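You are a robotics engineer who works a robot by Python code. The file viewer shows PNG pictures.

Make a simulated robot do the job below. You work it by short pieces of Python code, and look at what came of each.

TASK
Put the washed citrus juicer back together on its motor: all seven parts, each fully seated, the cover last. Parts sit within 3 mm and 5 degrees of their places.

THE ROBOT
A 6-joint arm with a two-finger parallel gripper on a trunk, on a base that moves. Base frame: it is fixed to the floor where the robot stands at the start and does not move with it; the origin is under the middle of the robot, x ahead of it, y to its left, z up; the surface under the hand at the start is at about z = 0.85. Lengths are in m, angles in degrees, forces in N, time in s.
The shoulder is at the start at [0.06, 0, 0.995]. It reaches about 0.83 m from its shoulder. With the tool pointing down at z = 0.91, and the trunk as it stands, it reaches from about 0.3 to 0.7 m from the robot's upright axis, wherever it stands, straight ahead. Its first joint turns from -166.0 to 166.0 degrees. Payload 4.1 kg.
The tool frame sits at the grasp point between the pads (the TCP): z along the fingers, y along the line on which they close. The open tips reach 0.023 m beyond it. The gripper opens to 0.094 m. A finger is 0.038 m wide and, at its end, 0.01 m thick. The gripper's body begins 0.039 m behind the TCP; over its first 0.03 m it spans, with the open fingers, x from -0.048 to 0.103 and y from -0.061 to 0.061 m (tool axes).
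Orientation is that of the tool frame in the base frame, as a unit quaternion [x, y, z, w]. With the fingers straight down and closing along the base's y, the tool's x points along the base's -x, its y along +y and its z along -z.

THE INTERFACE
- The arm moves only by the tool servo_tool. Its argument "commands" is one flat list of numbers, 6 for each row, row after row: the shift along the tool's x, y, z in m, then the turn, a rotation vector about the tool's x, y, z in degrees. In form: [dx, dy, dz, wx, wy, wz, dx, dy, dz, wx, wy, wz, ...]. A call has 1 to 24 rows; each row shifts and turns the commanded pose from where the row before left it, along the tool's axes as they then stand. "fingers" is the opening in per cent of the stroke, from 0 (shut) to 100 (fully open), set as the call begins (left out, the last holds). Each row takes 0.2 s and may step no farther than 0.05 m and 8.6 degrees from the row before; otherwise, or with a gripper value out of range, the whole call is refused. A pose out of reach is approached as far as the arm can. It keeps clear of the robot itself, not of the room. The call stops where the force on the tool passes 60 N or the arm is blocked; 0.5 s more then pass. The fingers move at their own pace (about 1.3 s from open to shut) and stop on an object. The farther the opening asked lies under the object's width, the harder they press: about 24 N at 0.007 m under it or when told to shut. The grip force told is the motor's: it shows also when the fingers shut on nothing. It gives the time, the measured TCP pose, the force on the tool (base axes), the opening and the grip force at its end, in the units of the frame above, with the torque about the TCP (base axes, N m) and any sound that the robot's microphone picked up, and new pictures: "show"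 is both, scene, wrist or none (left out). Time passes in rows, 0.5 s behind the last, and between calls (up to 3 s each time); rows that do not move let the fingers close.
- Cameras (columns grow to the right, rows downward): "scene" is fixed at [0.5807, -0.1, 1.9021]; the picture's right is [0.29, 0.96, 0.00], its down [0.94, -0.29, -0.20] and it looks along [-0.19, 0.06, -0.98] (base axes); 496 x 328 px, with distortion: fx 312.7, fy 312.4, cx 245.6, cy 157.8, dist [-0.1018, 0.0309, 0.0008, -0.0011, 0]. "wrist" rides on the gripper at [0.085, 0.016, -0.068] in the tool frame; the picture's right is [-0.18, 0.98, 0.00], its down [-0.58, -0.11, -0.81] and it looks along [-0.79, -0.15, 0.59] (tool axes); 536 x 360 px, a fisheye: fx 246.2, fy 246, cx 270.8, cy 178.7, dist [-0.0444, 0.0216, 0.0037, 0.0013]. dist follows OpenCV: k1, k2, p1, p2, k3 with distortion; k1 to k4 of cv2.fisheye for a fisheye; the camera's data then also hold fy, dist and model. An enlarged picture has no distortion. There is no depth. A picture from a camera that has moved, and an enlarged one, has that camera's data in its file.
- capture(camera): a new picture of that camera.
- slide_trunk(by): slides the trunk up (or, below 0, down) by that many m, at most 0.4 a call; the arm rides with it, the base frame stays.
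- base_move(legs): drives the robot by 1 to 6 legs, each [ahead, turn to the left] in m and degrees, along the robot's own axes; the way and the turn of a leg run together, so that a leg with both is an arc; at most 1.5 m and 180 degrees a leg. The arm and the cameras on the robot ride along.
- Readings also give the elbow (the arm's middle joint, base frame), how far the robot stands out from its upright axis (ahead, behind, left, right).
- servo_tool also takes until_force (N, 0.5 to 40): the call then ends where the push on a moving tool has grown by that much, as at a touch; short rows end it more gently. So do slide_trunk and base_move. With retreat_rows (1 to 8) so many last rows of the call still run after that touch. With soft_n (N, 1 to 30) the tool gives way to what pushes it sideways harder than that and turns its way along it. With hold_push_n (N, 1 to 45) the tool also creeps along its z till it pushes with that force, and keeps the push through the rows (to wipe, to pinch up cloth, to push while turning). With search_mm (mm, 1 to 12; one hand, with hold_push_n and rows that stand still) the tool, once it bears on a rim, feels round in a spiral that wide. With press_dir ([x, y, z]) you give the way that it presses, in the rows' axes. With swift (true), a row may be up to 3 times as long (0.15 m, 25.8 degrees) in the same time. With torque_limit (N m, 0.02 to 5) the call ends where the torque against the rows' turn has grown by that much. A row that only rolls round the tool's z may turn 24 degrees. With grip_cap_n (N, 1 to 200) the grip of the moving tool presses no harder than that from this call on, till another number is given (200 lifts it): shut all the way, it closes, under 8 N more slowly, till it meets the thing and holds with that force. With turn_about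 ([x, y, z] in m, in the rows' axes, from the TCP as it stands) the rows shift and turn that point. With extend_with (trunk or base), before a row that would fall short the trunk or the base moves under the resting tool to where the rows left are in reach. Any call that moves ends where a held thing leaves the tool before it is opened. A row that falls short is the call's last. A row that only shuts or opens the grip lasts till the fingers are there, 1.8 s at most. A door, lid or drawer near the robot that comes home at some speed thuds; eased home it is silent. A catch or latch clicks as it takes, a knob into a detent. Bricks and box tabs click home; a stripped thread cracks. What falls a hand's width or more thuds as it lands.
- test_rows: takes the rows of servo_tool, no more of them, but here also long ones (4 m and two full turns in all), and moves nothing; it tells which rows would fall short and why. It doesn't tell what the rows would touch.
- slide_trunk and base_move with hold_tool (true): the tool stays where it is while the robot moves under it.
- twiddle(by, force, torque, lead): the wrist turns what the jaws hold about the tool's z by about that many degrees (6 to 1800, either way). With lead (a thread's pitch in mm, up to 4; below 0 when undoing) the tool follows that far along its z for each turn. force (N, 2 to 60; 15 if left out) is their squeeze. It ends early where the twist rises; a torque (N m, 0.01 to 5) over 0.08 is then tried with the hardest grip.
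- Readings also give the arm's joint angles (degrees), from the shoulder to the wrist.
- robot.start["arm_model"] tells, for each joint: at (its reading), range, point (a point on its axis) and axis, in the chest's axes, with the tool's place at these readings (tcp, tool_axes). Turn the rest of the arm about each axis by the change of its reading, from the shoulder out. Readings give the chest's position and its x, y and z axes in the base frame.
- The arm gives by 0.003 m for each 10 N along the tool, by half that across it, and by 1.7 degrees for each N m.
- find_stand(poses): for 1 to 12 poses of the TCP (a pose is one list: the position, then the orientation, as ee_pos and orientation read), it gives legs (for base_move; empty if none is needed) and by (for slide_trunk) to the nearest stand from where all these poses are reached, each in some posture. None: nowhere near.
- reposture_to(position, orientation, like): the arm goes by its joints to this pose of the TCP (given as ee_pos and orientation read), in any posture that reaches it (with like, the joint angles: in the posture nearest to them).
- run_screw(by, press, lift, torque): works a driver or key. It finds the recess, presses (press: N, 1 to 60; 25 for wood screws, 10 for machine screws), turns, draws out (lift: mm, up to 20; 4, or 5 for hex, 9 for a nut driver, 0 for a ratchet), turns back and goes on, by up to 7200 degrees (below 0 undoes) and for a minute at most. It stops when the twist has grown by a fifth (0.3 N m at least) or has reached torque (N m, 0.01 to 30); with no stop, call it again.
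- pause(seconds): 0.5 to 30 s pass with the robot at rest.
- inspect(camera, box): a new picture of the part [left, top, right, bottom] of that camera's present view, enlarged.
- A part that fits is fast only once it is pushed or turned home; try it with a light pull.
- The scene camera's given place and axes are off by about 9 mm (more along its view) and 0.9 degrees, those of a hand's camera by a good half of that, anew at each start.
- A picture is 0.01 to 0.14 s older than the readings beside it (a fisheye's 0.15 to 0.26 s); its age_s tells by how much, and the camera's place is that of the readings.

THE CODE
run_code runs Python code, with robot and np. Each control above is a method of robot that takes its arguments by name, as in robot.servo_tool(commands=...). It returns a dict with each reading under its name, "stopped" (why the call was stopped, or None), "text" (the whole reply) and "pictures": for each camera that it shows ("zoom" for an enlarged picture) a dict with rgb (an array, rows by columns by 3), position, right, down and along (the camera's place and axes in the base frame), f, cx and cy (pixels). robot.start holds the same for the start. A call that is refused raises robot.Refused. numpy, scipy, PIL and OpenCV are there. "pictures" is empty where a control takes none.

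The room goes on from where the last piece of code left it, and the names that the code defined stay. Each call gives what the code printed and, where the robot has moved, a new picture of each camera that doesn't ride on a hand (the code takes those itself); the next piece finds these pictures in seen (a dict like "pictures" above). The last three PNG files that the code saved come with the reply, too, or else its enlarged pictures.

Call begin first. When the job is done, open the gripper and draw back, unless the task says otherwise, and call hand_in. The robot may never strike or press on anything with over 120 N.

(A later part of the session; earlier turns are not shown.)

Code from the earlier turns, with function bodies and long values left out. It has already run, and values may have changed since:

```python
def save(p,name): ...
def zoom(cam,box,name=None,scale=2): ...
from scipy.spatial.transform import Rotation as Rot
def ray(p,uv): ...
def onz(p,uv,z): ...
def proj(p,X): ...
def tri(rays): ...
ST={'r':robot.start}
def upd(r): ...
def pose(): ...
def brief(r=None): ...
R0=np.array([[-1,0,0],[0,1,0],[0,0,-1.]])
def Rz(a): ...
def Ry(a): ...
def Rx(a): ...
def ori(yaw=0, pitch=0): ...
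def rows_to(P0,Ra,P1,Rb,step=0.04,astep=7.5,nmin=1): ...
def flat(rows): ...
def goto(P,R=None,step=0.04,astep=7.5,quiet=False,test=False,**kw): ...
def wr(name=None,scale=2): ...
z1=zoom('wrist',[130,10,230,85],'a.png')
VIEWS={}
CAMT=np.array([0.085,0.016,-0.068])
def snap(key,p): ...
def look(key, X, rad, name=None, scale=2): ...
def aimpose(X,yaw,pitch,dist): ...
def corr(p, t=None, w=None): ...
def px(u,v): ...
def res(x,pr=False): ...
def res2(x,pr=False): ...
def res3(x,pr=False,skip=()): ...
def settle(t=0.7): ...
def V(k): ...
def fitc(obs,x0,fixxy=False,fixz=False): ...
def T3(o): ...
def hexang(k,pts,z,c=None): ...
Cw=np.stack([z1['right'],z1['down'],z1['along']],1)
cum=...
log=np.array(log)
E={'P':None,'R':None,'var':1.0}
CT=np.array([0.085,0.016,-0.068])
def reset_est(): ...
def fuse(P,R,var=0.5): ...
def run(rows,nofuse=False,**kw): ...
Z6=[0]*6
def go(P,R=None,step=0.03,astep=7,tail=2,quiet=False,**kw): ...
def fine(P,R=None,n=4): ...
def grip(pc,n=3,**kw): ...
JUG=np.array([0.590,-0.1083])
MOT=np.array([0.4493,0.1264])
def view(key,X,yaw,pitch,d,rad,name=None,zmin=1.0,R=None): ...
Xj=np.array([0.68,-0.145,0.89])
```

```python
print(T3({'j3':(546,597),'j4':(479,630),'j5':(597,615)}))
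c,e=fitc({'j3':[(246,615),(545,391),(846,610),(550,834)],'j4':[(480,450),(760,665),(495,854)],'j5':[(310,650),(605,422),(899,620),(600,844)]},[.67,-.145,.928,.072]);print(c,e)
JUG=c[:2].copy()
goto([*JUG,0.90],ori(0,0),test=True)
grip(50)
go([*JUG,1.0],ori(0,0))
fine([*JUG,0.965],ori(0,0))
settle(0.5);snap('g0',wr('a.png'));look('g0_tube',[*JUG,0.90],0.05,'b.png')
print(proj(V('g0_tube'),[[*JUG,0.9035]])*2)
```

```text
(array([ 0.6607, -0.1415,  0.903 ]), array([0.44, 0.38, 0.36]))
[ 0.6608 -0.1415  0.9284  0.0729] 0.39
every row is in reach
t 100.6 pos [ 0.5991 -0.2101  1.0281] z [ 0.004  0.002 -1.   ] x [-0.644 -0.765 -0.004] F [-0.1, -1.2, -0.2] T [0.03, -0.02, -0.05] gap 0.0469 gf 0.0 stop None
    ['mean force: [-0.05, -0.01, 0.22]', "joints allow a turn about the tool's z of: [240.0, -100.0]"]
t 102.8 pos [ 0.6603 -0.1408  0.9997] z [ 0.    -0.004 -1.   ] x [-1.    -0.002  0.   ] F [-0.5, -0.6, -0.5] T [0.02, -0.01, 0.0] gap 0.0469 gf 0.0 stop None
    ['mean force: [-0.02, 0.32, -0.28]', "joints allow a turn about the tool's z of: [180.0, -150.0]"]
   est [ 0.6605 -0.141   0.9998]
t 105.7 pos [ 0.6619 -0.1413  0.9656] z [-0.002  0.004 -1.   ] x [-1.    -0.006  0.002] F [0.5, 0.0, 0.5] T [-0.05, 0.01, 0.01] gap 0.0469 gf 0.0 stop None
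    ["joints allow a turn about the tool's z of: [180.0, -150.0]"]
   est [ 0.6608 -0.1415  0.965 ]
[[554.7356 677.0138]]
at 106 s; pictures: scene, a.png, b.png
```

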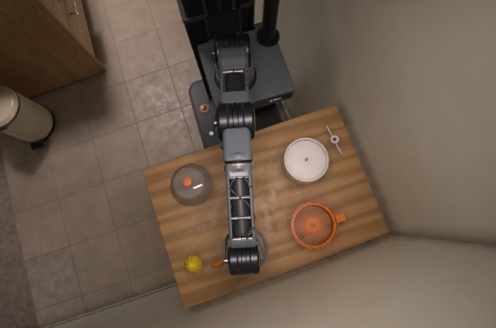

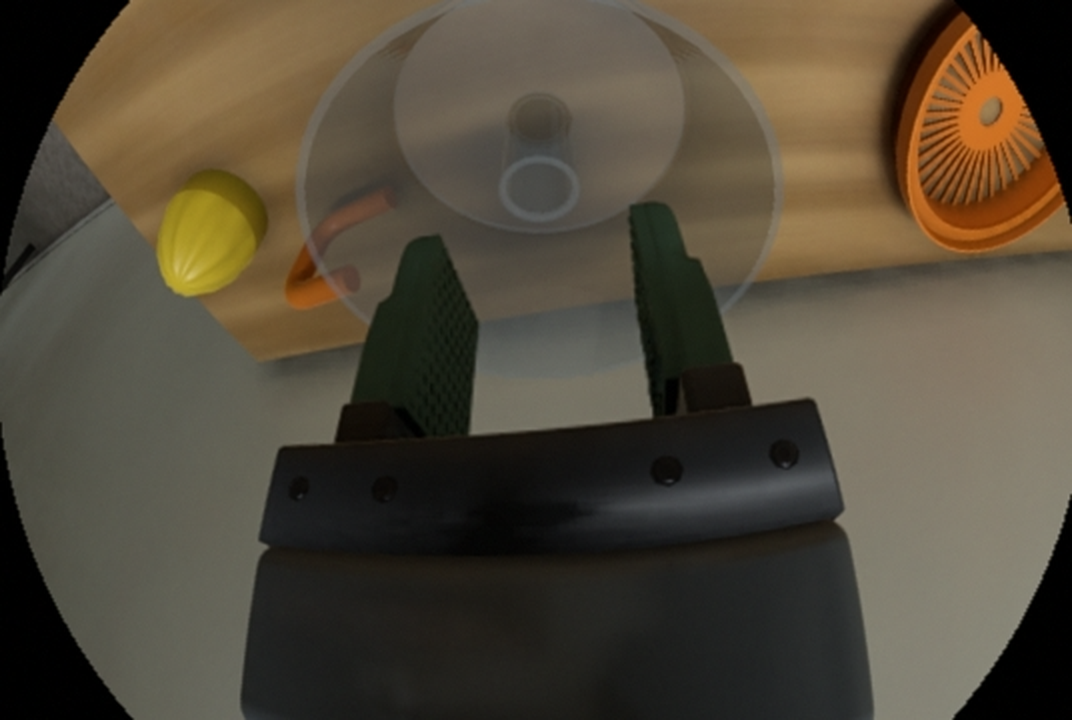

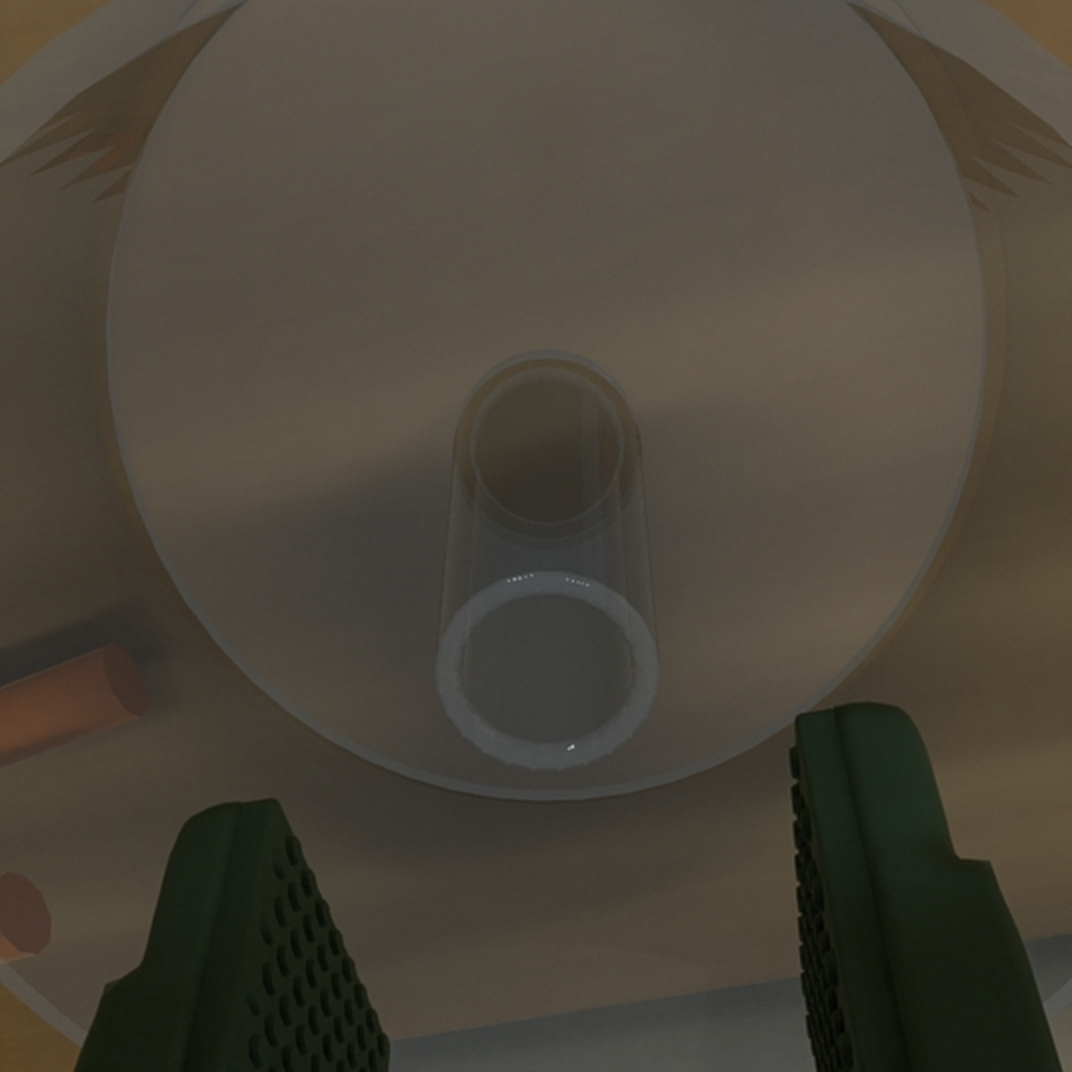

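```python
r=go([JUG[0]-0.0003,JUG[1]-0.0004,0.900],ori(0,0),step=0.005,until_force=4)
if not r['stopped']:
    wr('a.png')
    grip(0,n=4)
    settle(0.5);brief()
    wr('b.png')
```

```text
t 109.6 pos [ 0.6617 -0.141   0.9015] z [-0.002  0.004 -1.   ] x [-1.    -0.006  0.002] F [-0.2, 0.1, -1.0] T [0.02, 0.01, -0.01] gap 0.0469 gf 0.1 stop None
    ['mean force: [0.43, 0.01, 0.16]', "joints allow a turn about the tool's z of: [180.0, -150.0]"]
   est [ 0.6609 -0.1416  0.9005]
t 111.0 pos [ 0.6613 -0.1409  0.9012] z [ 0.006  0.    -1.   ] x [-1.    -0.006 -0.006] F [-0.5, -0.3, 1.1] T [0.07, -0.07, 0.0] gap 0.0277 gf 23.6 stop None
    ['mean force: [-0.07, 0.12, 0.19]', "joints allow a turn about the tool's z of: [180.0, -150.0]"]
t 111.5 pos [ 0.6614 -0.1409  0.9012] z [ 0.006  0.    -1.   ] x [-1.    -0.006 -0.006] F [-0.6, 0.3, -0.7] T [0.06, -0.05, 0.02] gap 0.0277 gf 23.9 stop None
    ['mean force: [-0.4, -0.05, -0.2]']
at 112 s; pictures: scene, a.png, b.png
```

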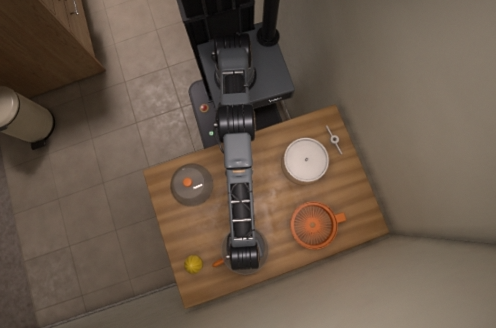

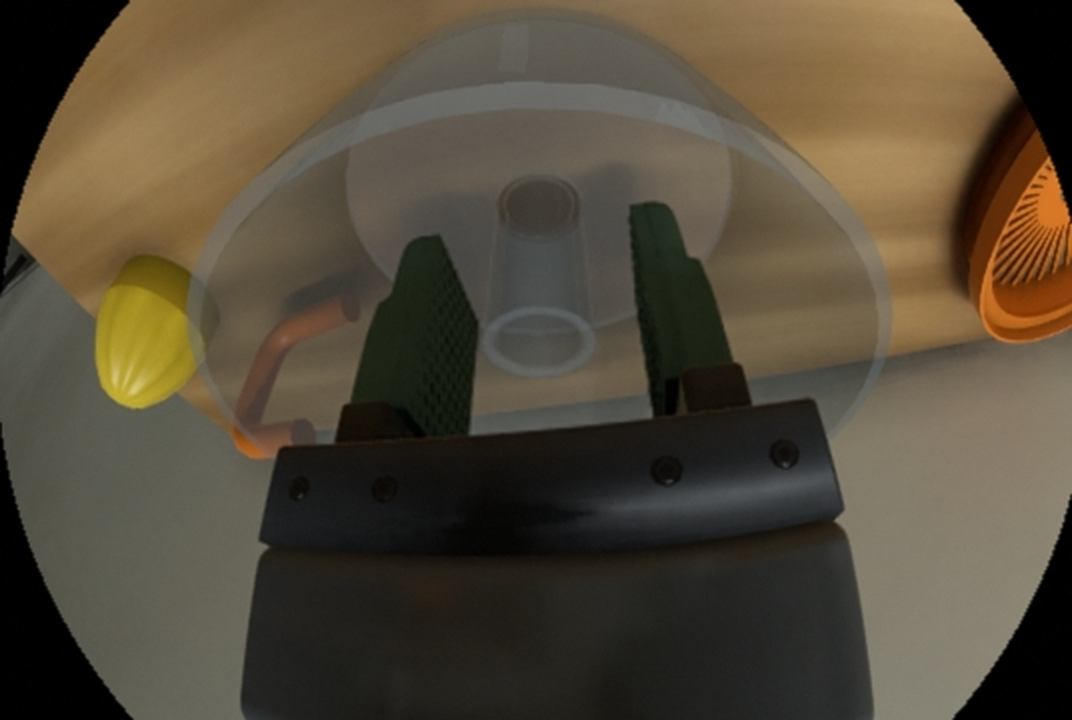

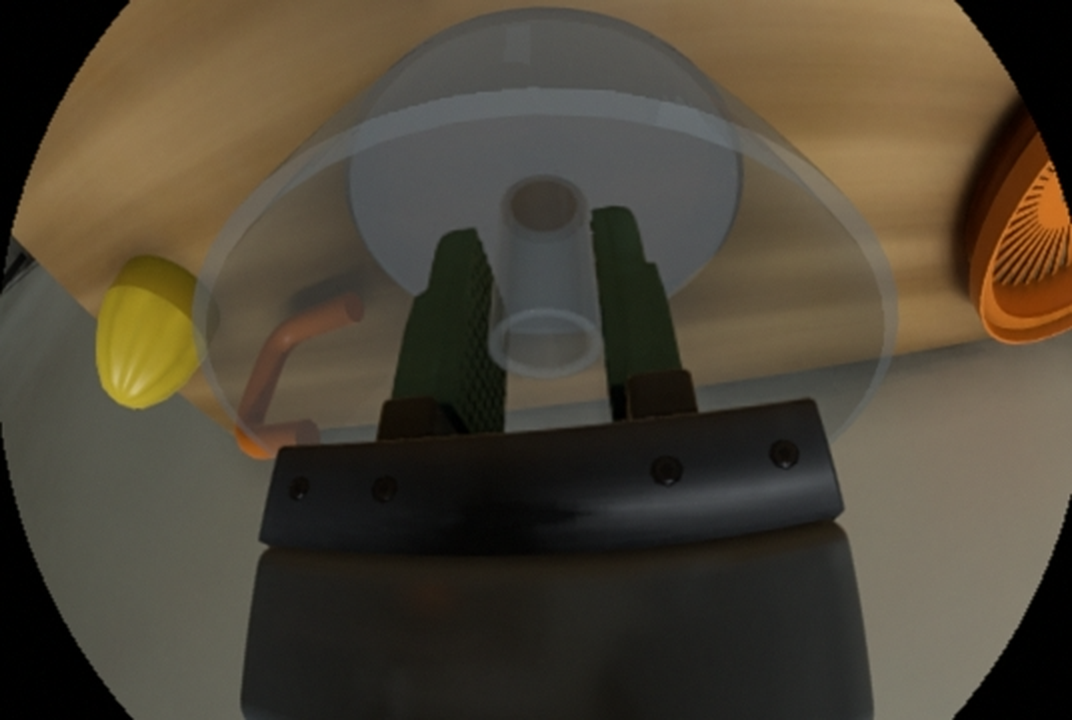

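```python
ZG=E['P'][2]
go([*E['P'][:2],0.93],step=0.01)
go([*E['P'][:2],1.04],step=0.02)
go([*MOT,1.04],ori(0,0),step=0.025)
fine([*MOT,1.0],ori(0,0))
settle(0.5);snap('g1',wr('a.png'));look('g1_z',[*MOT,0.94],0.09,'b.png');look('g1_t',[*MOT,0.96],0.04,'c.png')
```

```text
t 112.6 pos [ 0.662  -0.1416  0.931 ] z [ 0.004  0.    -1.   ] x [-1.    -0.006 -0.004] F [0.2, -1.0, -1.0] T [0.02, 0.04, 0.0] gap 0.0277 gf 24.2 stop None
    ['mean force: [-0.33, 0.14, -1.41]', "joints allow a turn about the tool's z of: [180.0, -150.0]"]
   est [ 0.6613 -0.1416  0.9304]
t 114.6 pos [ 0.6613 -0.1412  1.0361] z [ 0.006  0.    -1.   ] x [-1.    -0.006 -0.006] F [-0.9, 0.8, -1.7] T [0.0, 0.0, -0.01] gap 0.0277 gf 24.0 stop None
    ['mean force: [-0.36, -0.05, -1.13]', "joints allow a turn about the tool's z of: [180.0, -150.0]"]
   est [ 0.6613 -0.1414  1.038 ]
t 118.0 pos [0.45   0.1276 1.0416] z [-0.002  0.    -1.   ] x [-1.     0.004  0.002] F [-0.4, 0.7, -1.3] T [0.03, -0.01, 0.05] gap 0.0277 gf 24.4 stop None
    ['mean force: [-0.51, 0.37, -1.9]', "joints allow a turn about the tool's z of: [150.0, -190.0]"]
   est [0.4497 0.1272 1.041 ]
t 121.3 pos [0.4493 0.1257 1.0008] z [ 0.002  0.    -1.   ] x [-1.    -0.004 -0.002] F [0.5, -0.3, -1.0] T [0.02, 0.02, 0.01] gap 0.0277 gf 24.1 stop None
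    ["joints allow a turn about the tool's z of: [150.0, -190.0]"]
   est [0.4493 0.1264 1.    ]
at 122 s; pictures: scene, a.png, b.png, c.png
```

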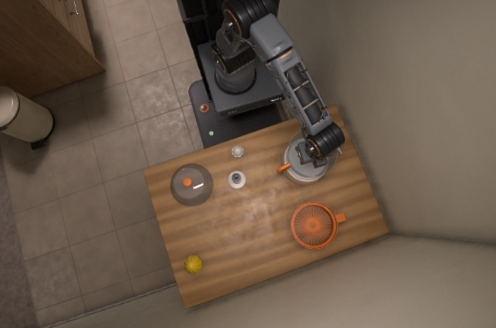

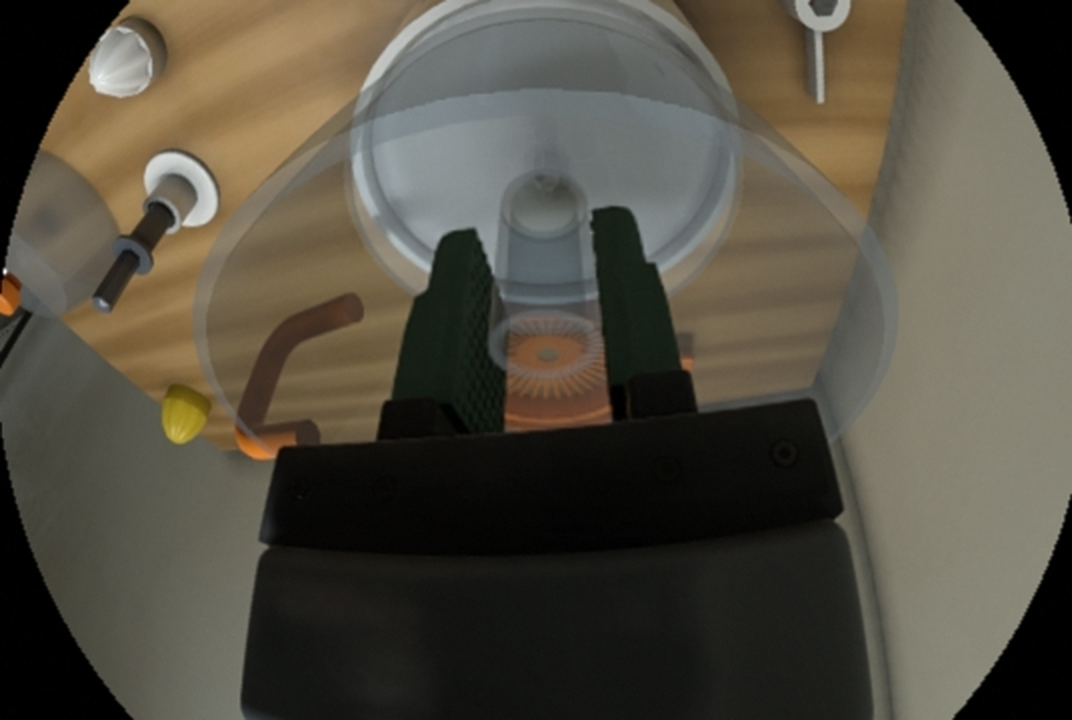

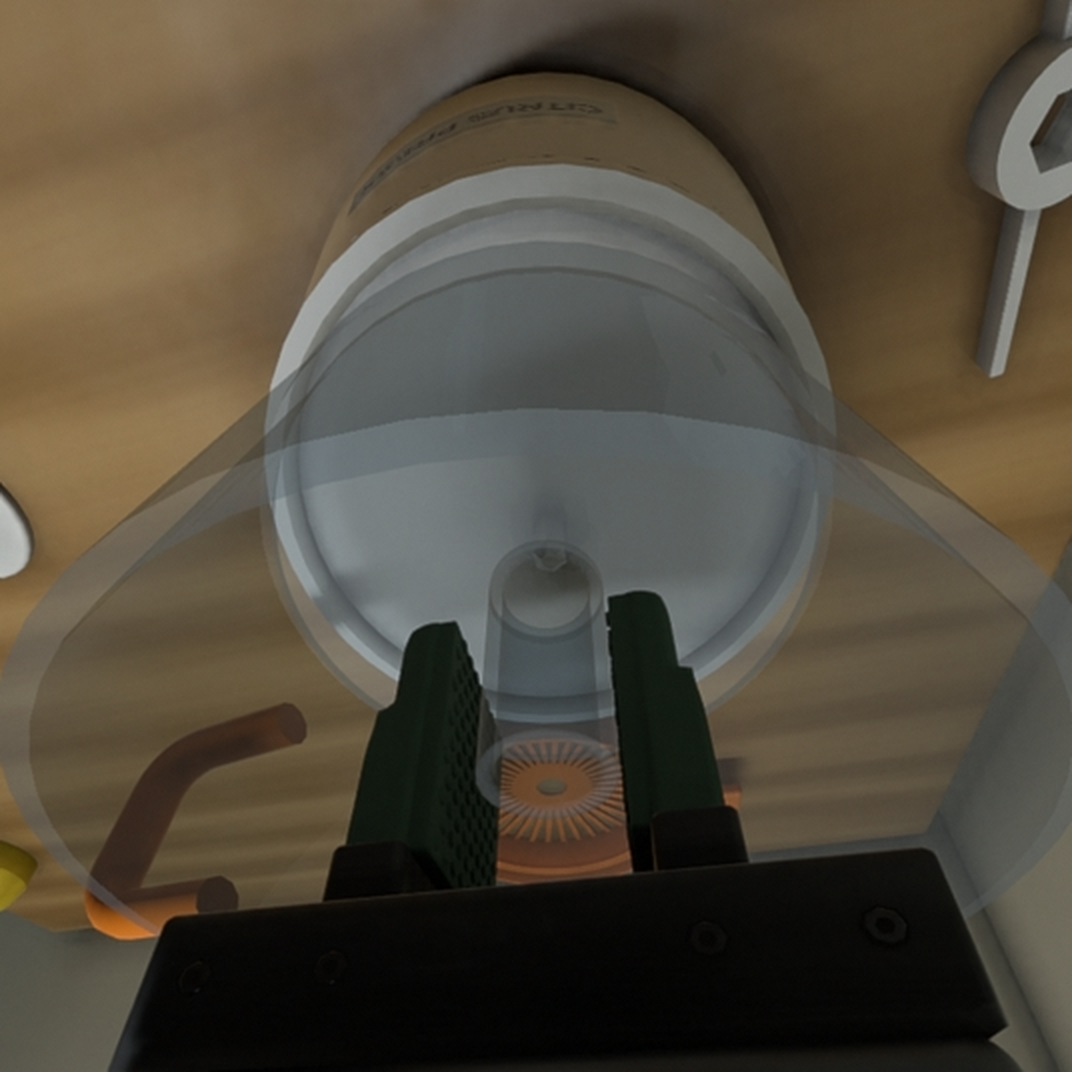

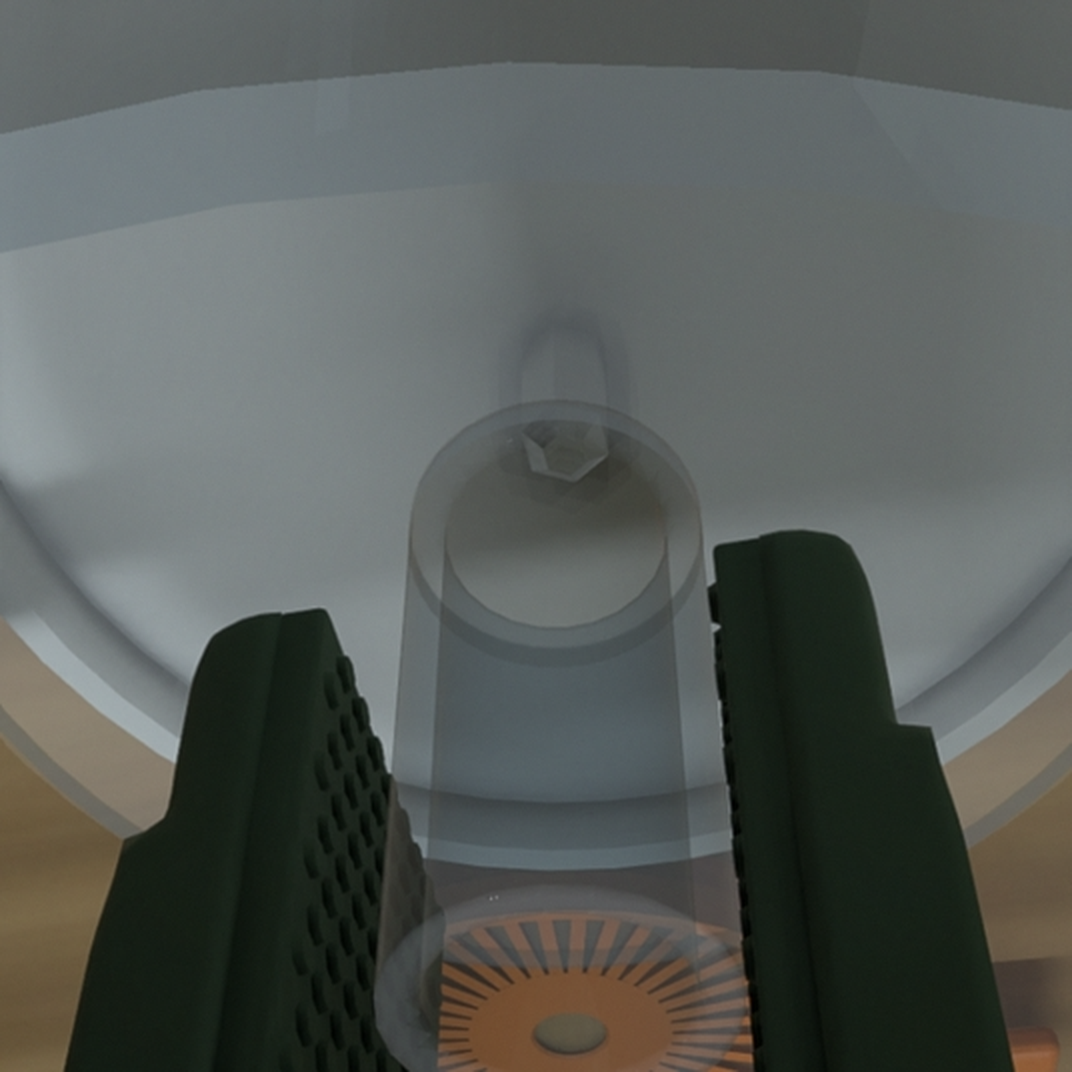

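```python
q=V('g1_t')
zb=E['P'][2]-(ZG-0.848)
print('zb',zb)
print('tube foot',fitc({'g1_t':[(410,535),(556,401),(702,530),(556,666)]},[*MOT,zb+0.0025,0.0135],fixz=True))
print('stub',onz(q,px(567,457),0.9326))
print('rim',fitc({'g1_z':[(266,455),(553,164),(834,430)],'g1_t':[(556,868)]},[*MOT,0.9248,0.0706],fixz=True))
print('jug bottom',fitc({'g1_z':[(261,505),(550,241),(833,490)]},[*MOT,zb,0.0635],fixz=True))
```

```text
zb 0.9474572354270576
tube foot (array([0.4483, 0.1263, 0.95  , 0.0139]), np.float64(0.47))
stub [0.4509 0.127  0.9326]
rim (array([0.4496, 0.1269, 0.9248, 0.0702]), np.float64(0.13))
jug bottom (array([0.4487, 0.1262, 0.9475, 0.0644]), np.float64(0.0))
at 122 s; pictures: none, as the robot has not moved
```

```python
tgt=E['P'][:2]+[0.0012,0.0006]
go([*tgt,0.985],step=0.005,until_force=3)
r=go([*tgt,0.964],step=0.002,until_force=5)
settle(0.5);brief();snap('g2',wr('a.png'));look('g2_z',[*MOT,0.92],0.09,'b.png')
```

```text
t 123.3 pos [0.4501 0.1254 0.9846] z [ 0.002  0.    -1.   ] x [-1.    -0.004 -0.002] F [-0.6, -0.2, -2.4] T [-0.01, -0.01, 0.01] gap 0.0277 gf 24.2 stop None
    ['mean force: [-0.14, 0.04, -1.53]', "joints allow a turn about the tool's z of: [150.0, -190.0]"]
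   est [0.4504 0.1267 0.9849]
t 125.6 pos [0.4505 0.1254 0.9735] z [ 0.004  0.    -1.   ] x [-1.    -0.004 -0.004] F [2.3, 0.7, -0.1] T [0.05, -0.04, -0.02] gap 0.0277 gf 24.0 stop stopped in row 9: the force on the tool changed by as much as was asked; the commanded pose now lies on the row's line, as far along as the tool got
    ["joints allow a turn about the tool's z of: [150.0, -190.0]", "stopped in row 9: the force on the tool changed by as much as was asked; the commanded pose now lies on the row's line, as far along as the tool got"]
   est [0.4505 0.1254 0.9735]
t 126.2 pos [0.4504 0.1253 0.9736] z [ 0.008  0.004 -1.   ] x [-1.    -0.006 -0.008] F [3.7, 2.2, 0.7] T [0.06, -0.02, 0.03] gap 0.0277 gf 23.8 stop None
    ['mean force: [2.97, 1.69, 0.19]']
at 126 s; pictures: scene, a.png, b.png
```

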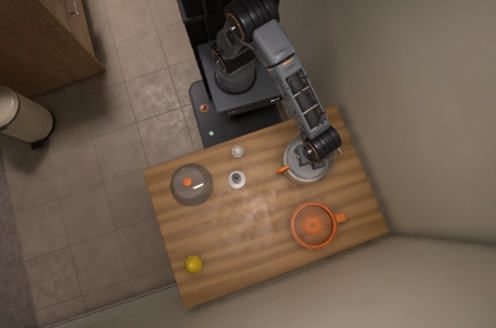

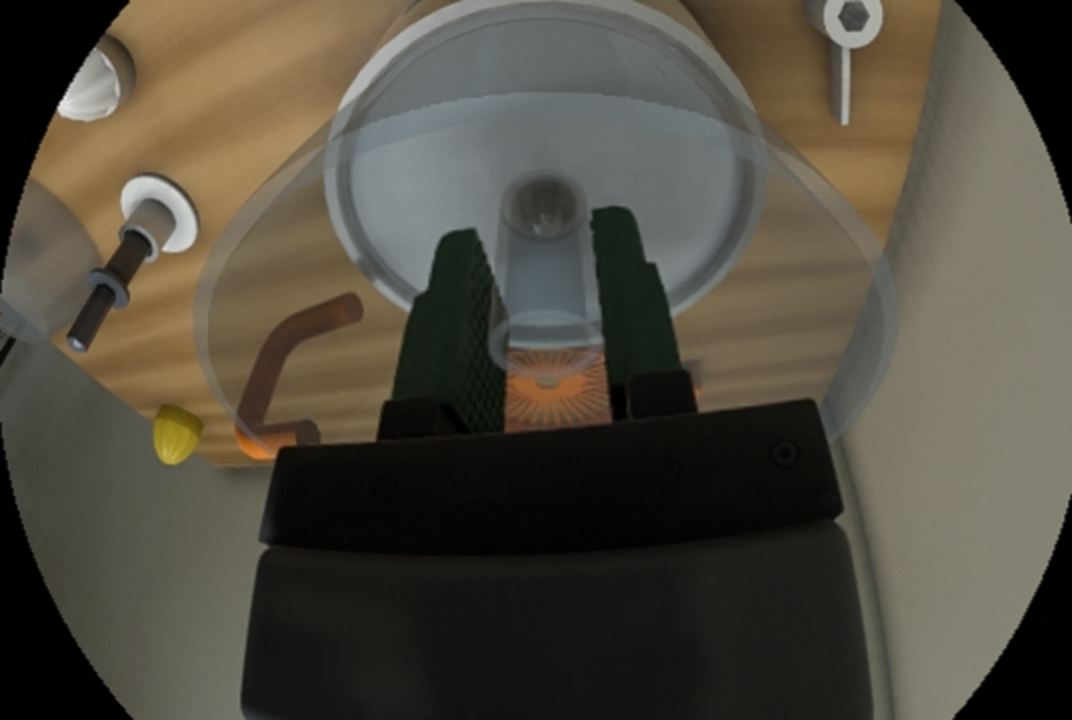

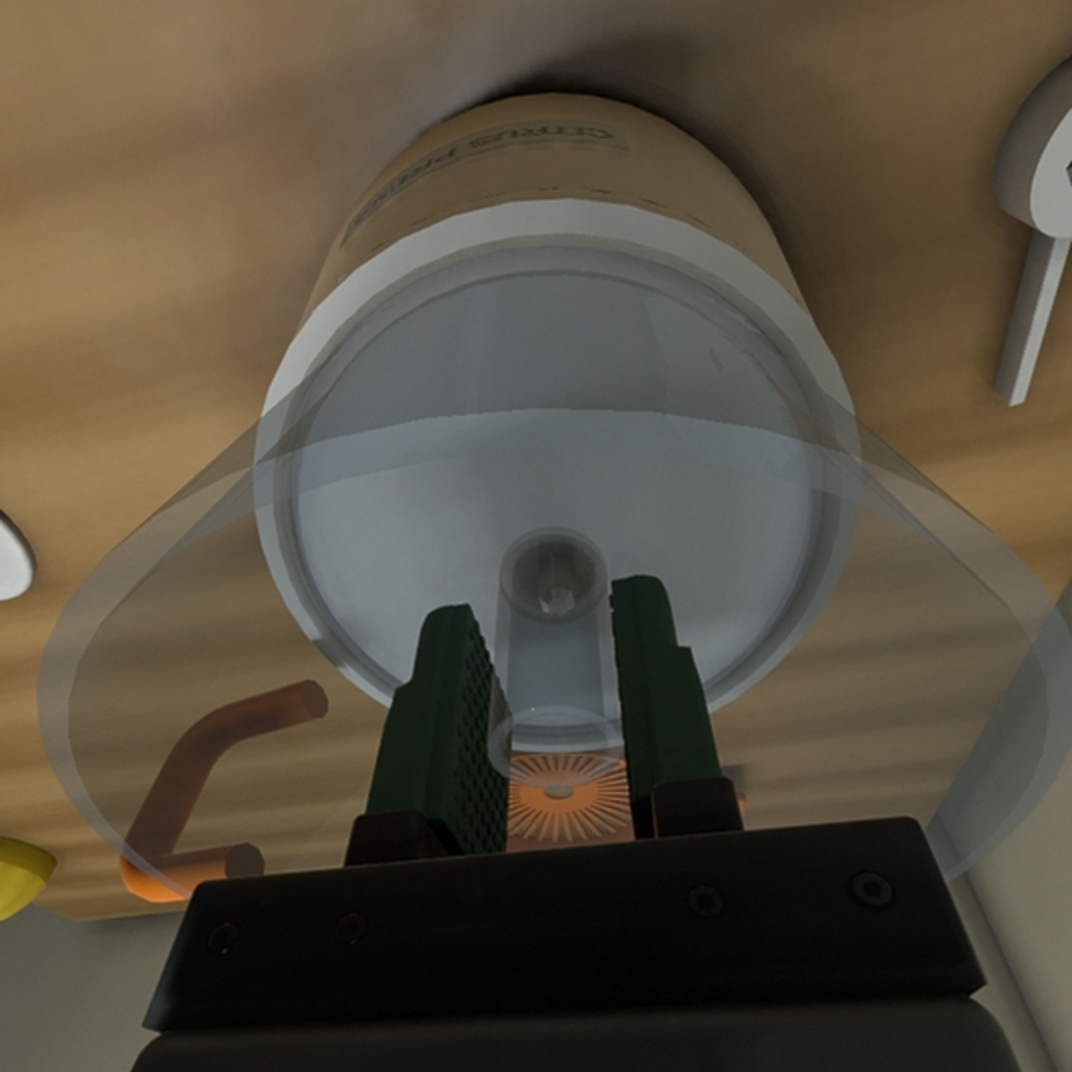

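```python
def rel(d,yaw=0,n=1,tail=2,quiet=False,**kw):
    R=Rz(yaw)@E['R'];rows=rows_to(E['P'],E['R'],E['P']+np.array(d,float),R,0.04,7,nmin=n)+[Z6]*tail
    r=run(rows,**kw)
    if not quiet: brief(r)
    return r
rel([0.001,0.0006,0])
r=rel([0,0,-0.008],n=8,until_force=6)
settle(0.7);brief()
```

```text
t 126.8 pos [0.4506 0.1255 0.9732] z [ 0.002 -0.004 -1.   ] x [-1.    -0.002 -0.002] F [0.5, -0.6, -1.8] T [-0.01, 0.06, 0.04] gap 0.0277 gf 24.1 stop None
    ['mean force: [0.88, 0.64, -0.44]', "joints allow a turn about the tool's z of: [150.0, -190.0]"]
t 129.0 pos [0.4518 0.1262 0.9673] z [ 0.004  0.    -1.   ] x [-1.    -0.004 -0.004] F [-0.4, -0.4, 0.2] T [0.09, -0.08, -0.02] gap 0.0277 gf 23.9 stop stopped in row 8: the force on the tool changed by as much as was asked; the commanded pose now lies on the row's line, as far along as the tool got
    ["joints allow a turn about the tool's z of: [150.0, -190.0]", "stopped in row 8: the force on the tool changed by as much as was asked; the commanded pose now lies on the row's line, as far along as the tool got"]
t 129.7 pos [0.4519 0.1263 0.9673] z [ 0.004  0.    -1.   ] x [-1.    -0.004 -0.004] F [-0.6, 0.1, -0.6] T [0.02, -0.08, 0.01] gap 0.0277 gf 24.0 stop None
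    ['mean force: [0.04, -0.25, 0.17]']
at 130 s; pictures: scene
```

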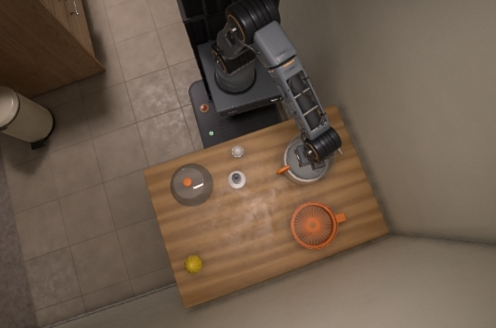

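```python
rel([0,0,-0.0015],n=2,tail=3)
rel([0,0,0.0012],n=1,tail=3)
grip(50,n=4)
go([*E['P'][:2],1.07],step=0.015,fingers=50)
view('a0',[*MOT,0.955],10,0,0.27,0.12,'a.png',zmin=1.07)
view('a1',[*MOT,0.955],90,-20,0.30,0.12,'b.png',zmin=1.05)
```

```text
t 130.7 pos [0.4519 0.1263 0.9673] z [ 0.004  0.    -1.   ] x [-1.    -0.004 -0.004] F [0.4, -0.5, 2.9] T [0.24, -0.05, 0.09] gap 0.0277 gf 23.6 stop None
    ['mean force: [-0.15, -0.01, 2.64]', "joints allow a turn about the tool's z of: [150.0, -190.0]"]
t 131.6 pos [0.4519 0.1263 0.9673] z [ 0.004  0.    -1.   ] x [-1.    -0.004 -0.004] F [0.2, 0.6, 0.7] T [0.09, 0.0, 0.0] gap 0.0277 gf 24.1 stop None
    ['mean force: [0.26, -0.26, 0.37]', "joints allow a turn about the tool's z of: [150.0, -190.0]"]
t 133.0 pos [0.4519 0.1264 0.9672] z [ 0.004  0.    -1.   ] x [-1.    -0.004 -0.004] F [0.0, -0.4, -0.2] T [-0.02, 0.01, -0.03] gap 0.0465 gf 0.1 stop None
    ['mean force: [-0.12, -0.05, 0.02]', "joints allow a turn about the tool's z of: [150.0, -190.0]"]
t 134.9 pos [0.4518 0.1265 1.0703] z [ 0.004  0.    -1.   ] x [-1.    -0.004 -0.004] F [0.2, 0.3, 0.8] T [-0.04, -0.01, 0.01] gap 0.0465 gf 0.2 stop None
    ['mean force: [-0.24, -0.25, 0.46]', "joints allow a turn about the tool's z of: [150.0, -190.0]"]
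   est [0.4518 0.1264 1.0702]
t 136.7 pos [0.3549 0.1279 1.0865] z [-0.002  0.004 -1.   ] x [-0.986 -0.169  0.002] F [-1.0, -0.4, 0.7] T [0.03, 0.0, 0.0] gap 0.0465 gf 0.2 stop None
    ['mean force: [0.07, -0.49, 0.15]']
t 140.1 pos [ 0.4272 -0.0315  1.0622] z [ 0.007  0.344 -0.939] x [-0.    -0.939 -0.344] F [0.4, -0.5, 1.1] T [0.03, -0.01, 0.0] gap 0.0465 gf 0.1 stop None
    ['mean force: [-0.41, 0.34, 0.04]']
at 140 s; pictures: scene, a.png, b.png
```

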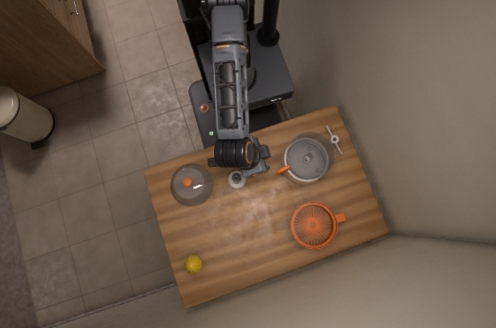

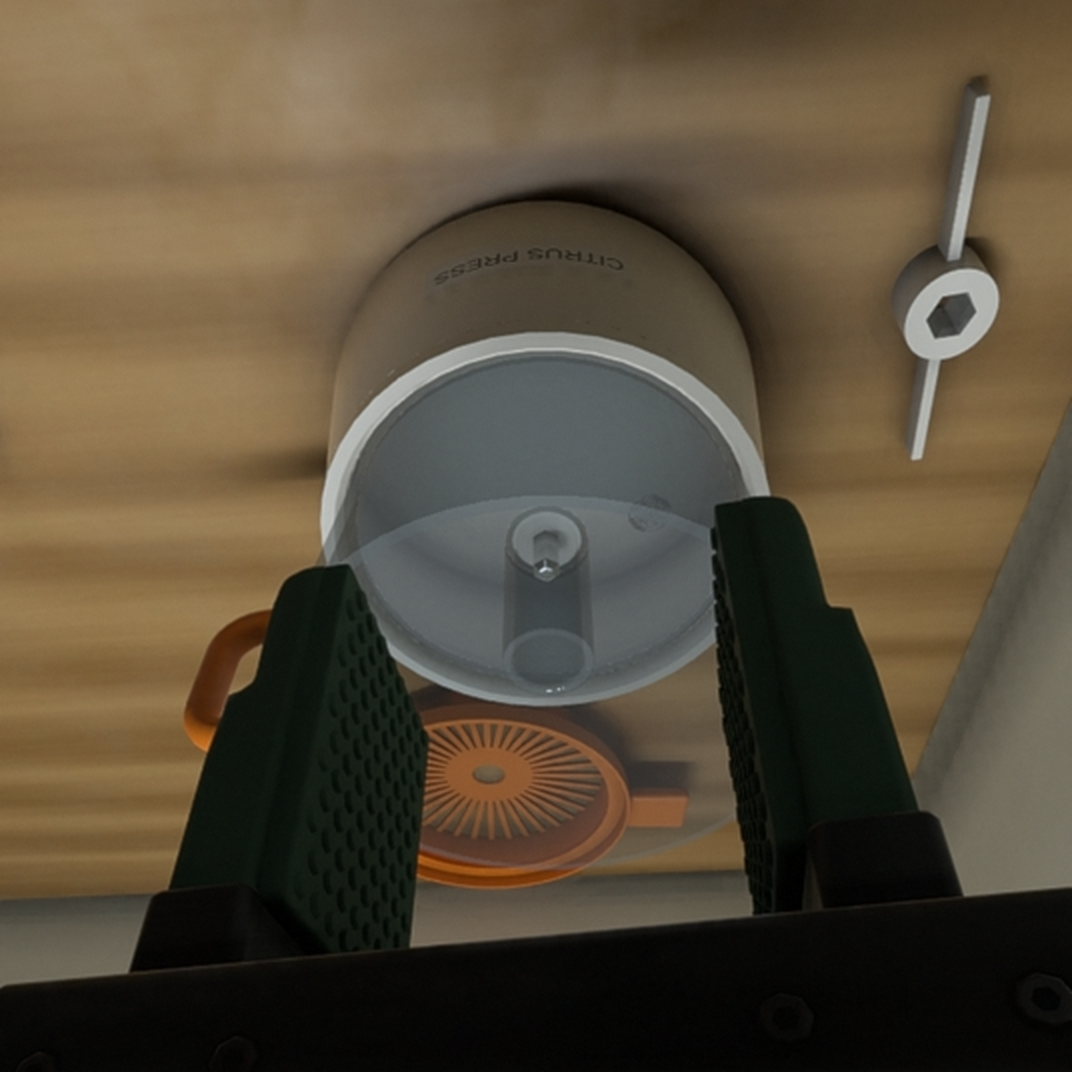

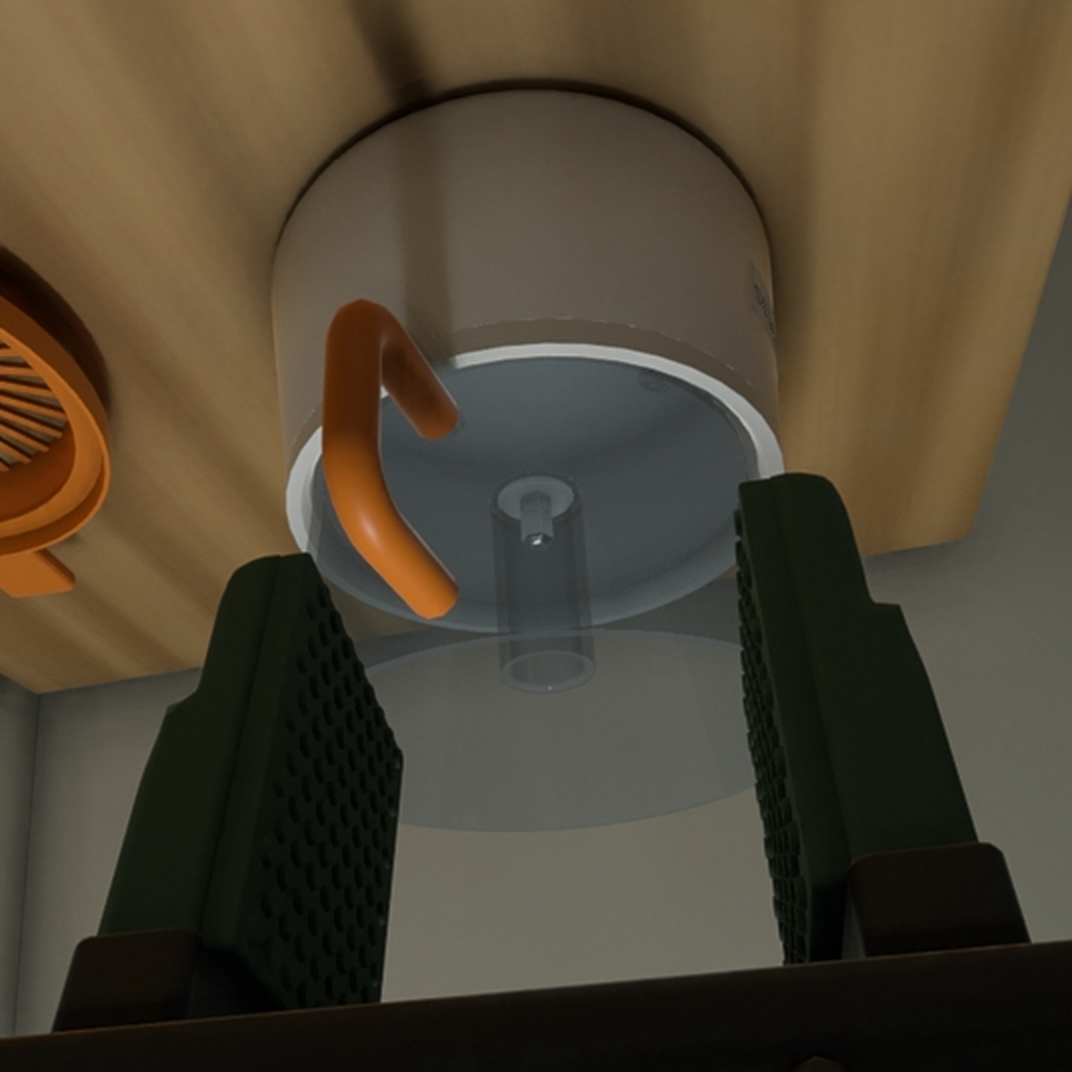

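```python
print('tube top',T3({'a0':(548,662),'a1':(548,671)}),'stub',T3({'a0':(546,573),'a1':(538,543)}))
print('jug rim',fitc({'a0':[(545,495),(620,862),(400,526)],'a1':[(560,629),(530,831)]},[*MOT,0.995,0.0728],fixxy=True))
SPN=np.array([0.4389,-0.1031])
go([0.43,-0.06,1.07],ori(13.5,0),fingers=40)
fine([*SPN,0.995],ori(13.5,0))
settle(0.5);snap('g3',wr('a.png'));look('g3_z',[*SPN,0.93],0.04,'b.png')
print(proj(V('g3_z'),[[*SPN,0.950],[*SPN,0.913]])*2)
```

```text
tube top (array([0.449 , 0.1271, 0.9718]), array([0., 0.])) stub (array([0.4496, 0.1267, 0.9317]), array([0.22, 0.22]))
jug rim (array([0.4493, 0.1264, 0.9965, 0.072 ]), np.float64(0.43))
t 143.0 pos [ 0.4298 -0.0595  1.0717] z [-0.004 -0.002 -1.   ] x [-0.973 -0.232  0.004] F [-0.6, 0.2, 0.9] T [-0.02, 0.0, 0.03] gap 0.0375 gf 0.0 stop None
    ['mean force: [-0.1, 0.25, 0.04]', "joints allow a turn about the tool's z of: [190.0, -150.0]"]
   est [ 0.4299 -0.0597  1.0711]
t 146.1 pos [ 0.4386 -0.104   0.9952] z [-0.002 -0.    -1.   ] x [-0.972 -0.234  0.002] F [-0.2, -0.2, -0.2] T [-0.01, 0.01, 0.01] gap 0.0375 gf 0.1 stop None
    ["joints allow a turn about the tool's z of: [200.0, -140.0]"]
   est [ 0.4389 -0.1031  0.995 ]
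[[556.202  778.8626]
 [554.462  540.2823]]
at 147 s; pictures: scene, a.png, b.png
```

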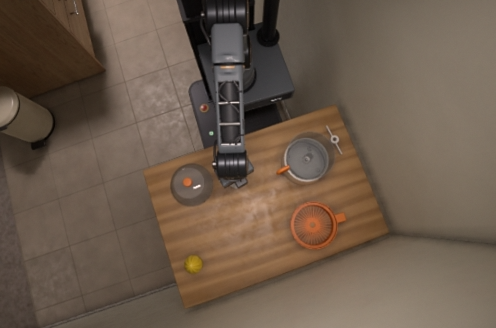

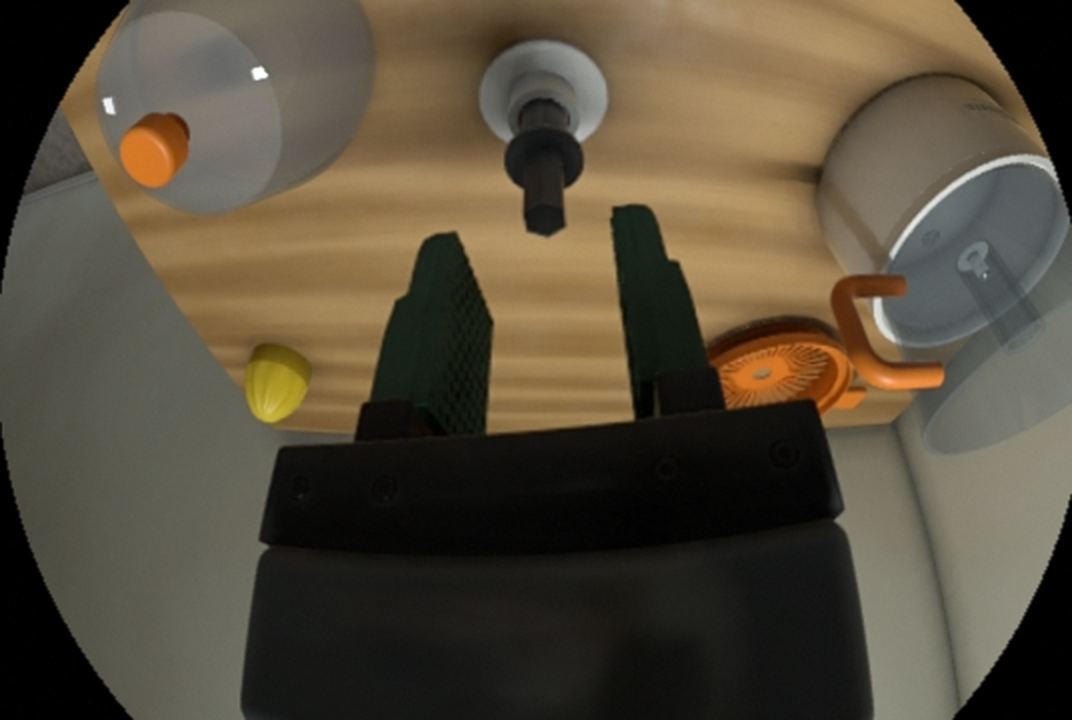

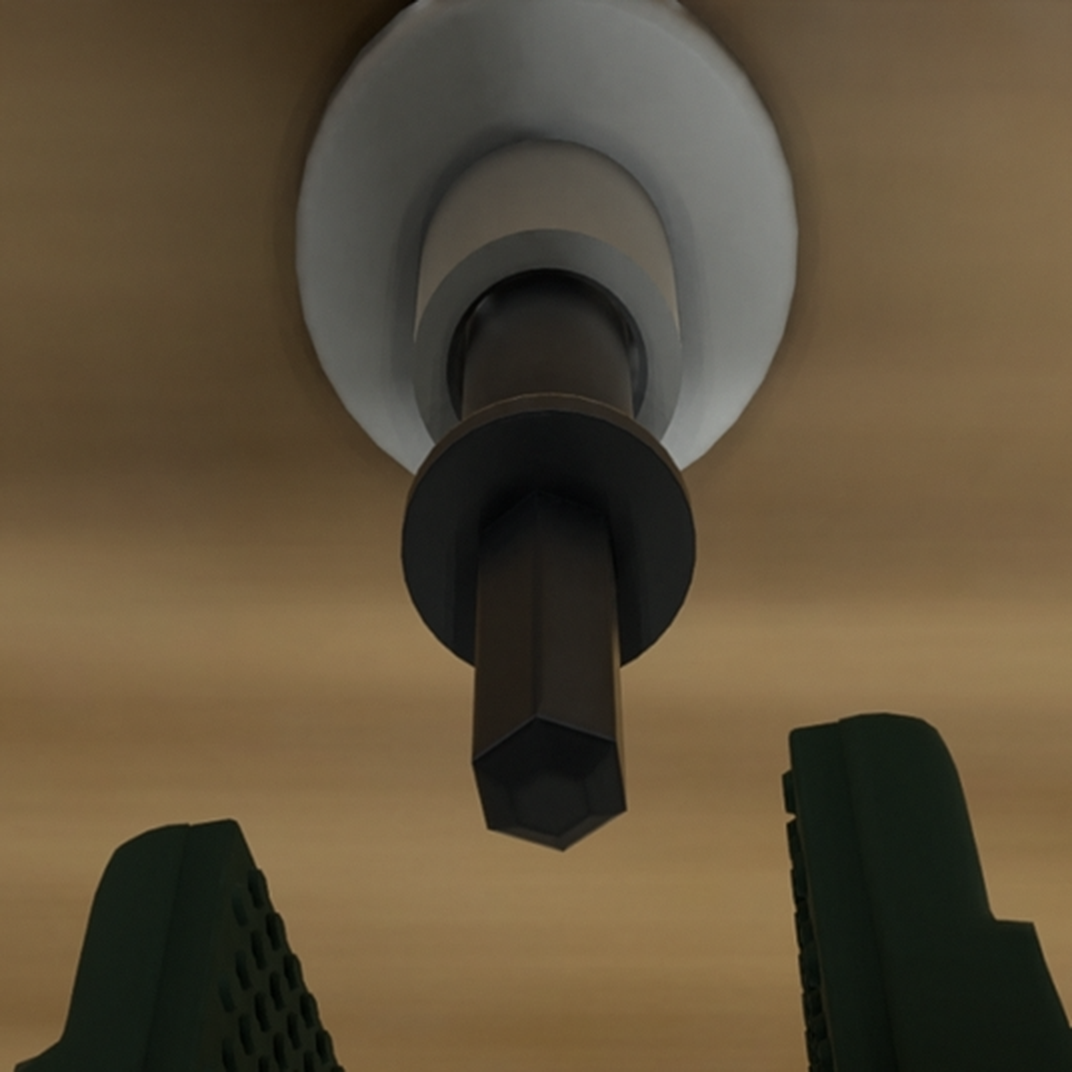

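```python
ks=[k for k in VIEWS if 'P' in VIEWS[k] and not k.startswith('v1')]
CT=np.mean([VIEWS[k]['R'].T@(VIEWS[k]['position']-VIEWS[k]['P']) for k in ks],0)
CR=Rot.from_matrix([VIEWS[k]['R'].T@np.stack([VIEWS[k]['right'],VIEWS[k]['down'],VIEWS[k]['along']],1) for k in ks]).mean().as_matrix()
print(CT,CR)
CT=np.array([0.085,0.0162,-0.068])
def VT(k,P=None,R=None):
    # view with camera placed by tool pose P,R (default: tool frame itself)
    p=dict(VIEWS[k]);P=np.zeros(3) if P is None else P;R=np.eye(3) if R is None else R
    p['position']=P+R@CT;C=R@CR;p['right'],p['down'],p['along']=C[:,0],C[:,1],C[:,2]
    return corr(p)
print('jug tube in grip (tool frame)',onz(VT('g1_t'),px(556,533),0.050))
print('spindle collar (tool)',onz(VT('g3_z'),px(549,545),0.995-0.913),'tip',onz(VT('g3_z'),px(551,803),0.995-0.9505))
r=go([SPN[0]+0.0003,SPN[1]-0.0003,0.941],ori(13.5,0),step=0.005,until_force=3)
if not r['stopped']:
    snap('g4',wr());look('g4_z',[*SPN,0.925],0.04,'a.png')
    grip(0,n=4);settle(0.5);brief()
    look('g5_z',[*SPN,0.925],0.04,'b.png')
```

```text
[ 0.0848  0.0165 -0.0682] [[-0.1844 -0.581  -0.7928]
 [ 0.9828 -0.1092 -0.1487]
 [-0.0002 -0.8066  0.5911]]
jug tube in grip (tool frame) [0.0031 0.0003 0.05  ]
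spindle collar (tool) [0.0011 0.     0.082 ] tip [-0.0003 -0.0002  0.0445]
t 149.4 pos [ 0.44   -0.1049  0.9406] z [ 0.005 -0.005 -1.   ] x [-0.972 -0.234 -0.003] F [0.3, 0.0, -0.2] T [-0.01, -0.01, 0.04] gap 0.0375 gf 0.1 stop None
    ['mean force: [-0.04, -0.1, -0.59]', "joints allow a turn about the tool's z of: [200.0, -140.0]"]
   est [ 0.4395 -0.1039  0.9409]
t 151.2 pos [ 0.44   -0.1049  0.9405] z [ 0.005 -0.005 -1.   ] x [-0.972 -0.234 -0.003] F [0.4, -0.3, 0.6] T [0.01, 0.03, -0.01] gap 0.0119 gf 23.8 stop None
    ['mean force: [-0.18, -0.06, -0.18]', "joints allow a turn about the tool's z of: [200.0, -140.0]"]
t 151.7 pos [ 0.44   -0.1049  0.9405] z [ 0.005 -0.005 -1.   ] x [-0.972 -0.234 -0.003] F [0.0, -0.4, 1.1] T [-0.01, 0.0, -0.01] gap 0.0119 gf 23.9 stop None
    ['mean force: [-0.29, -0.39, 0.01]']
at 152 s; pictures: scene, a.png, b.png
```

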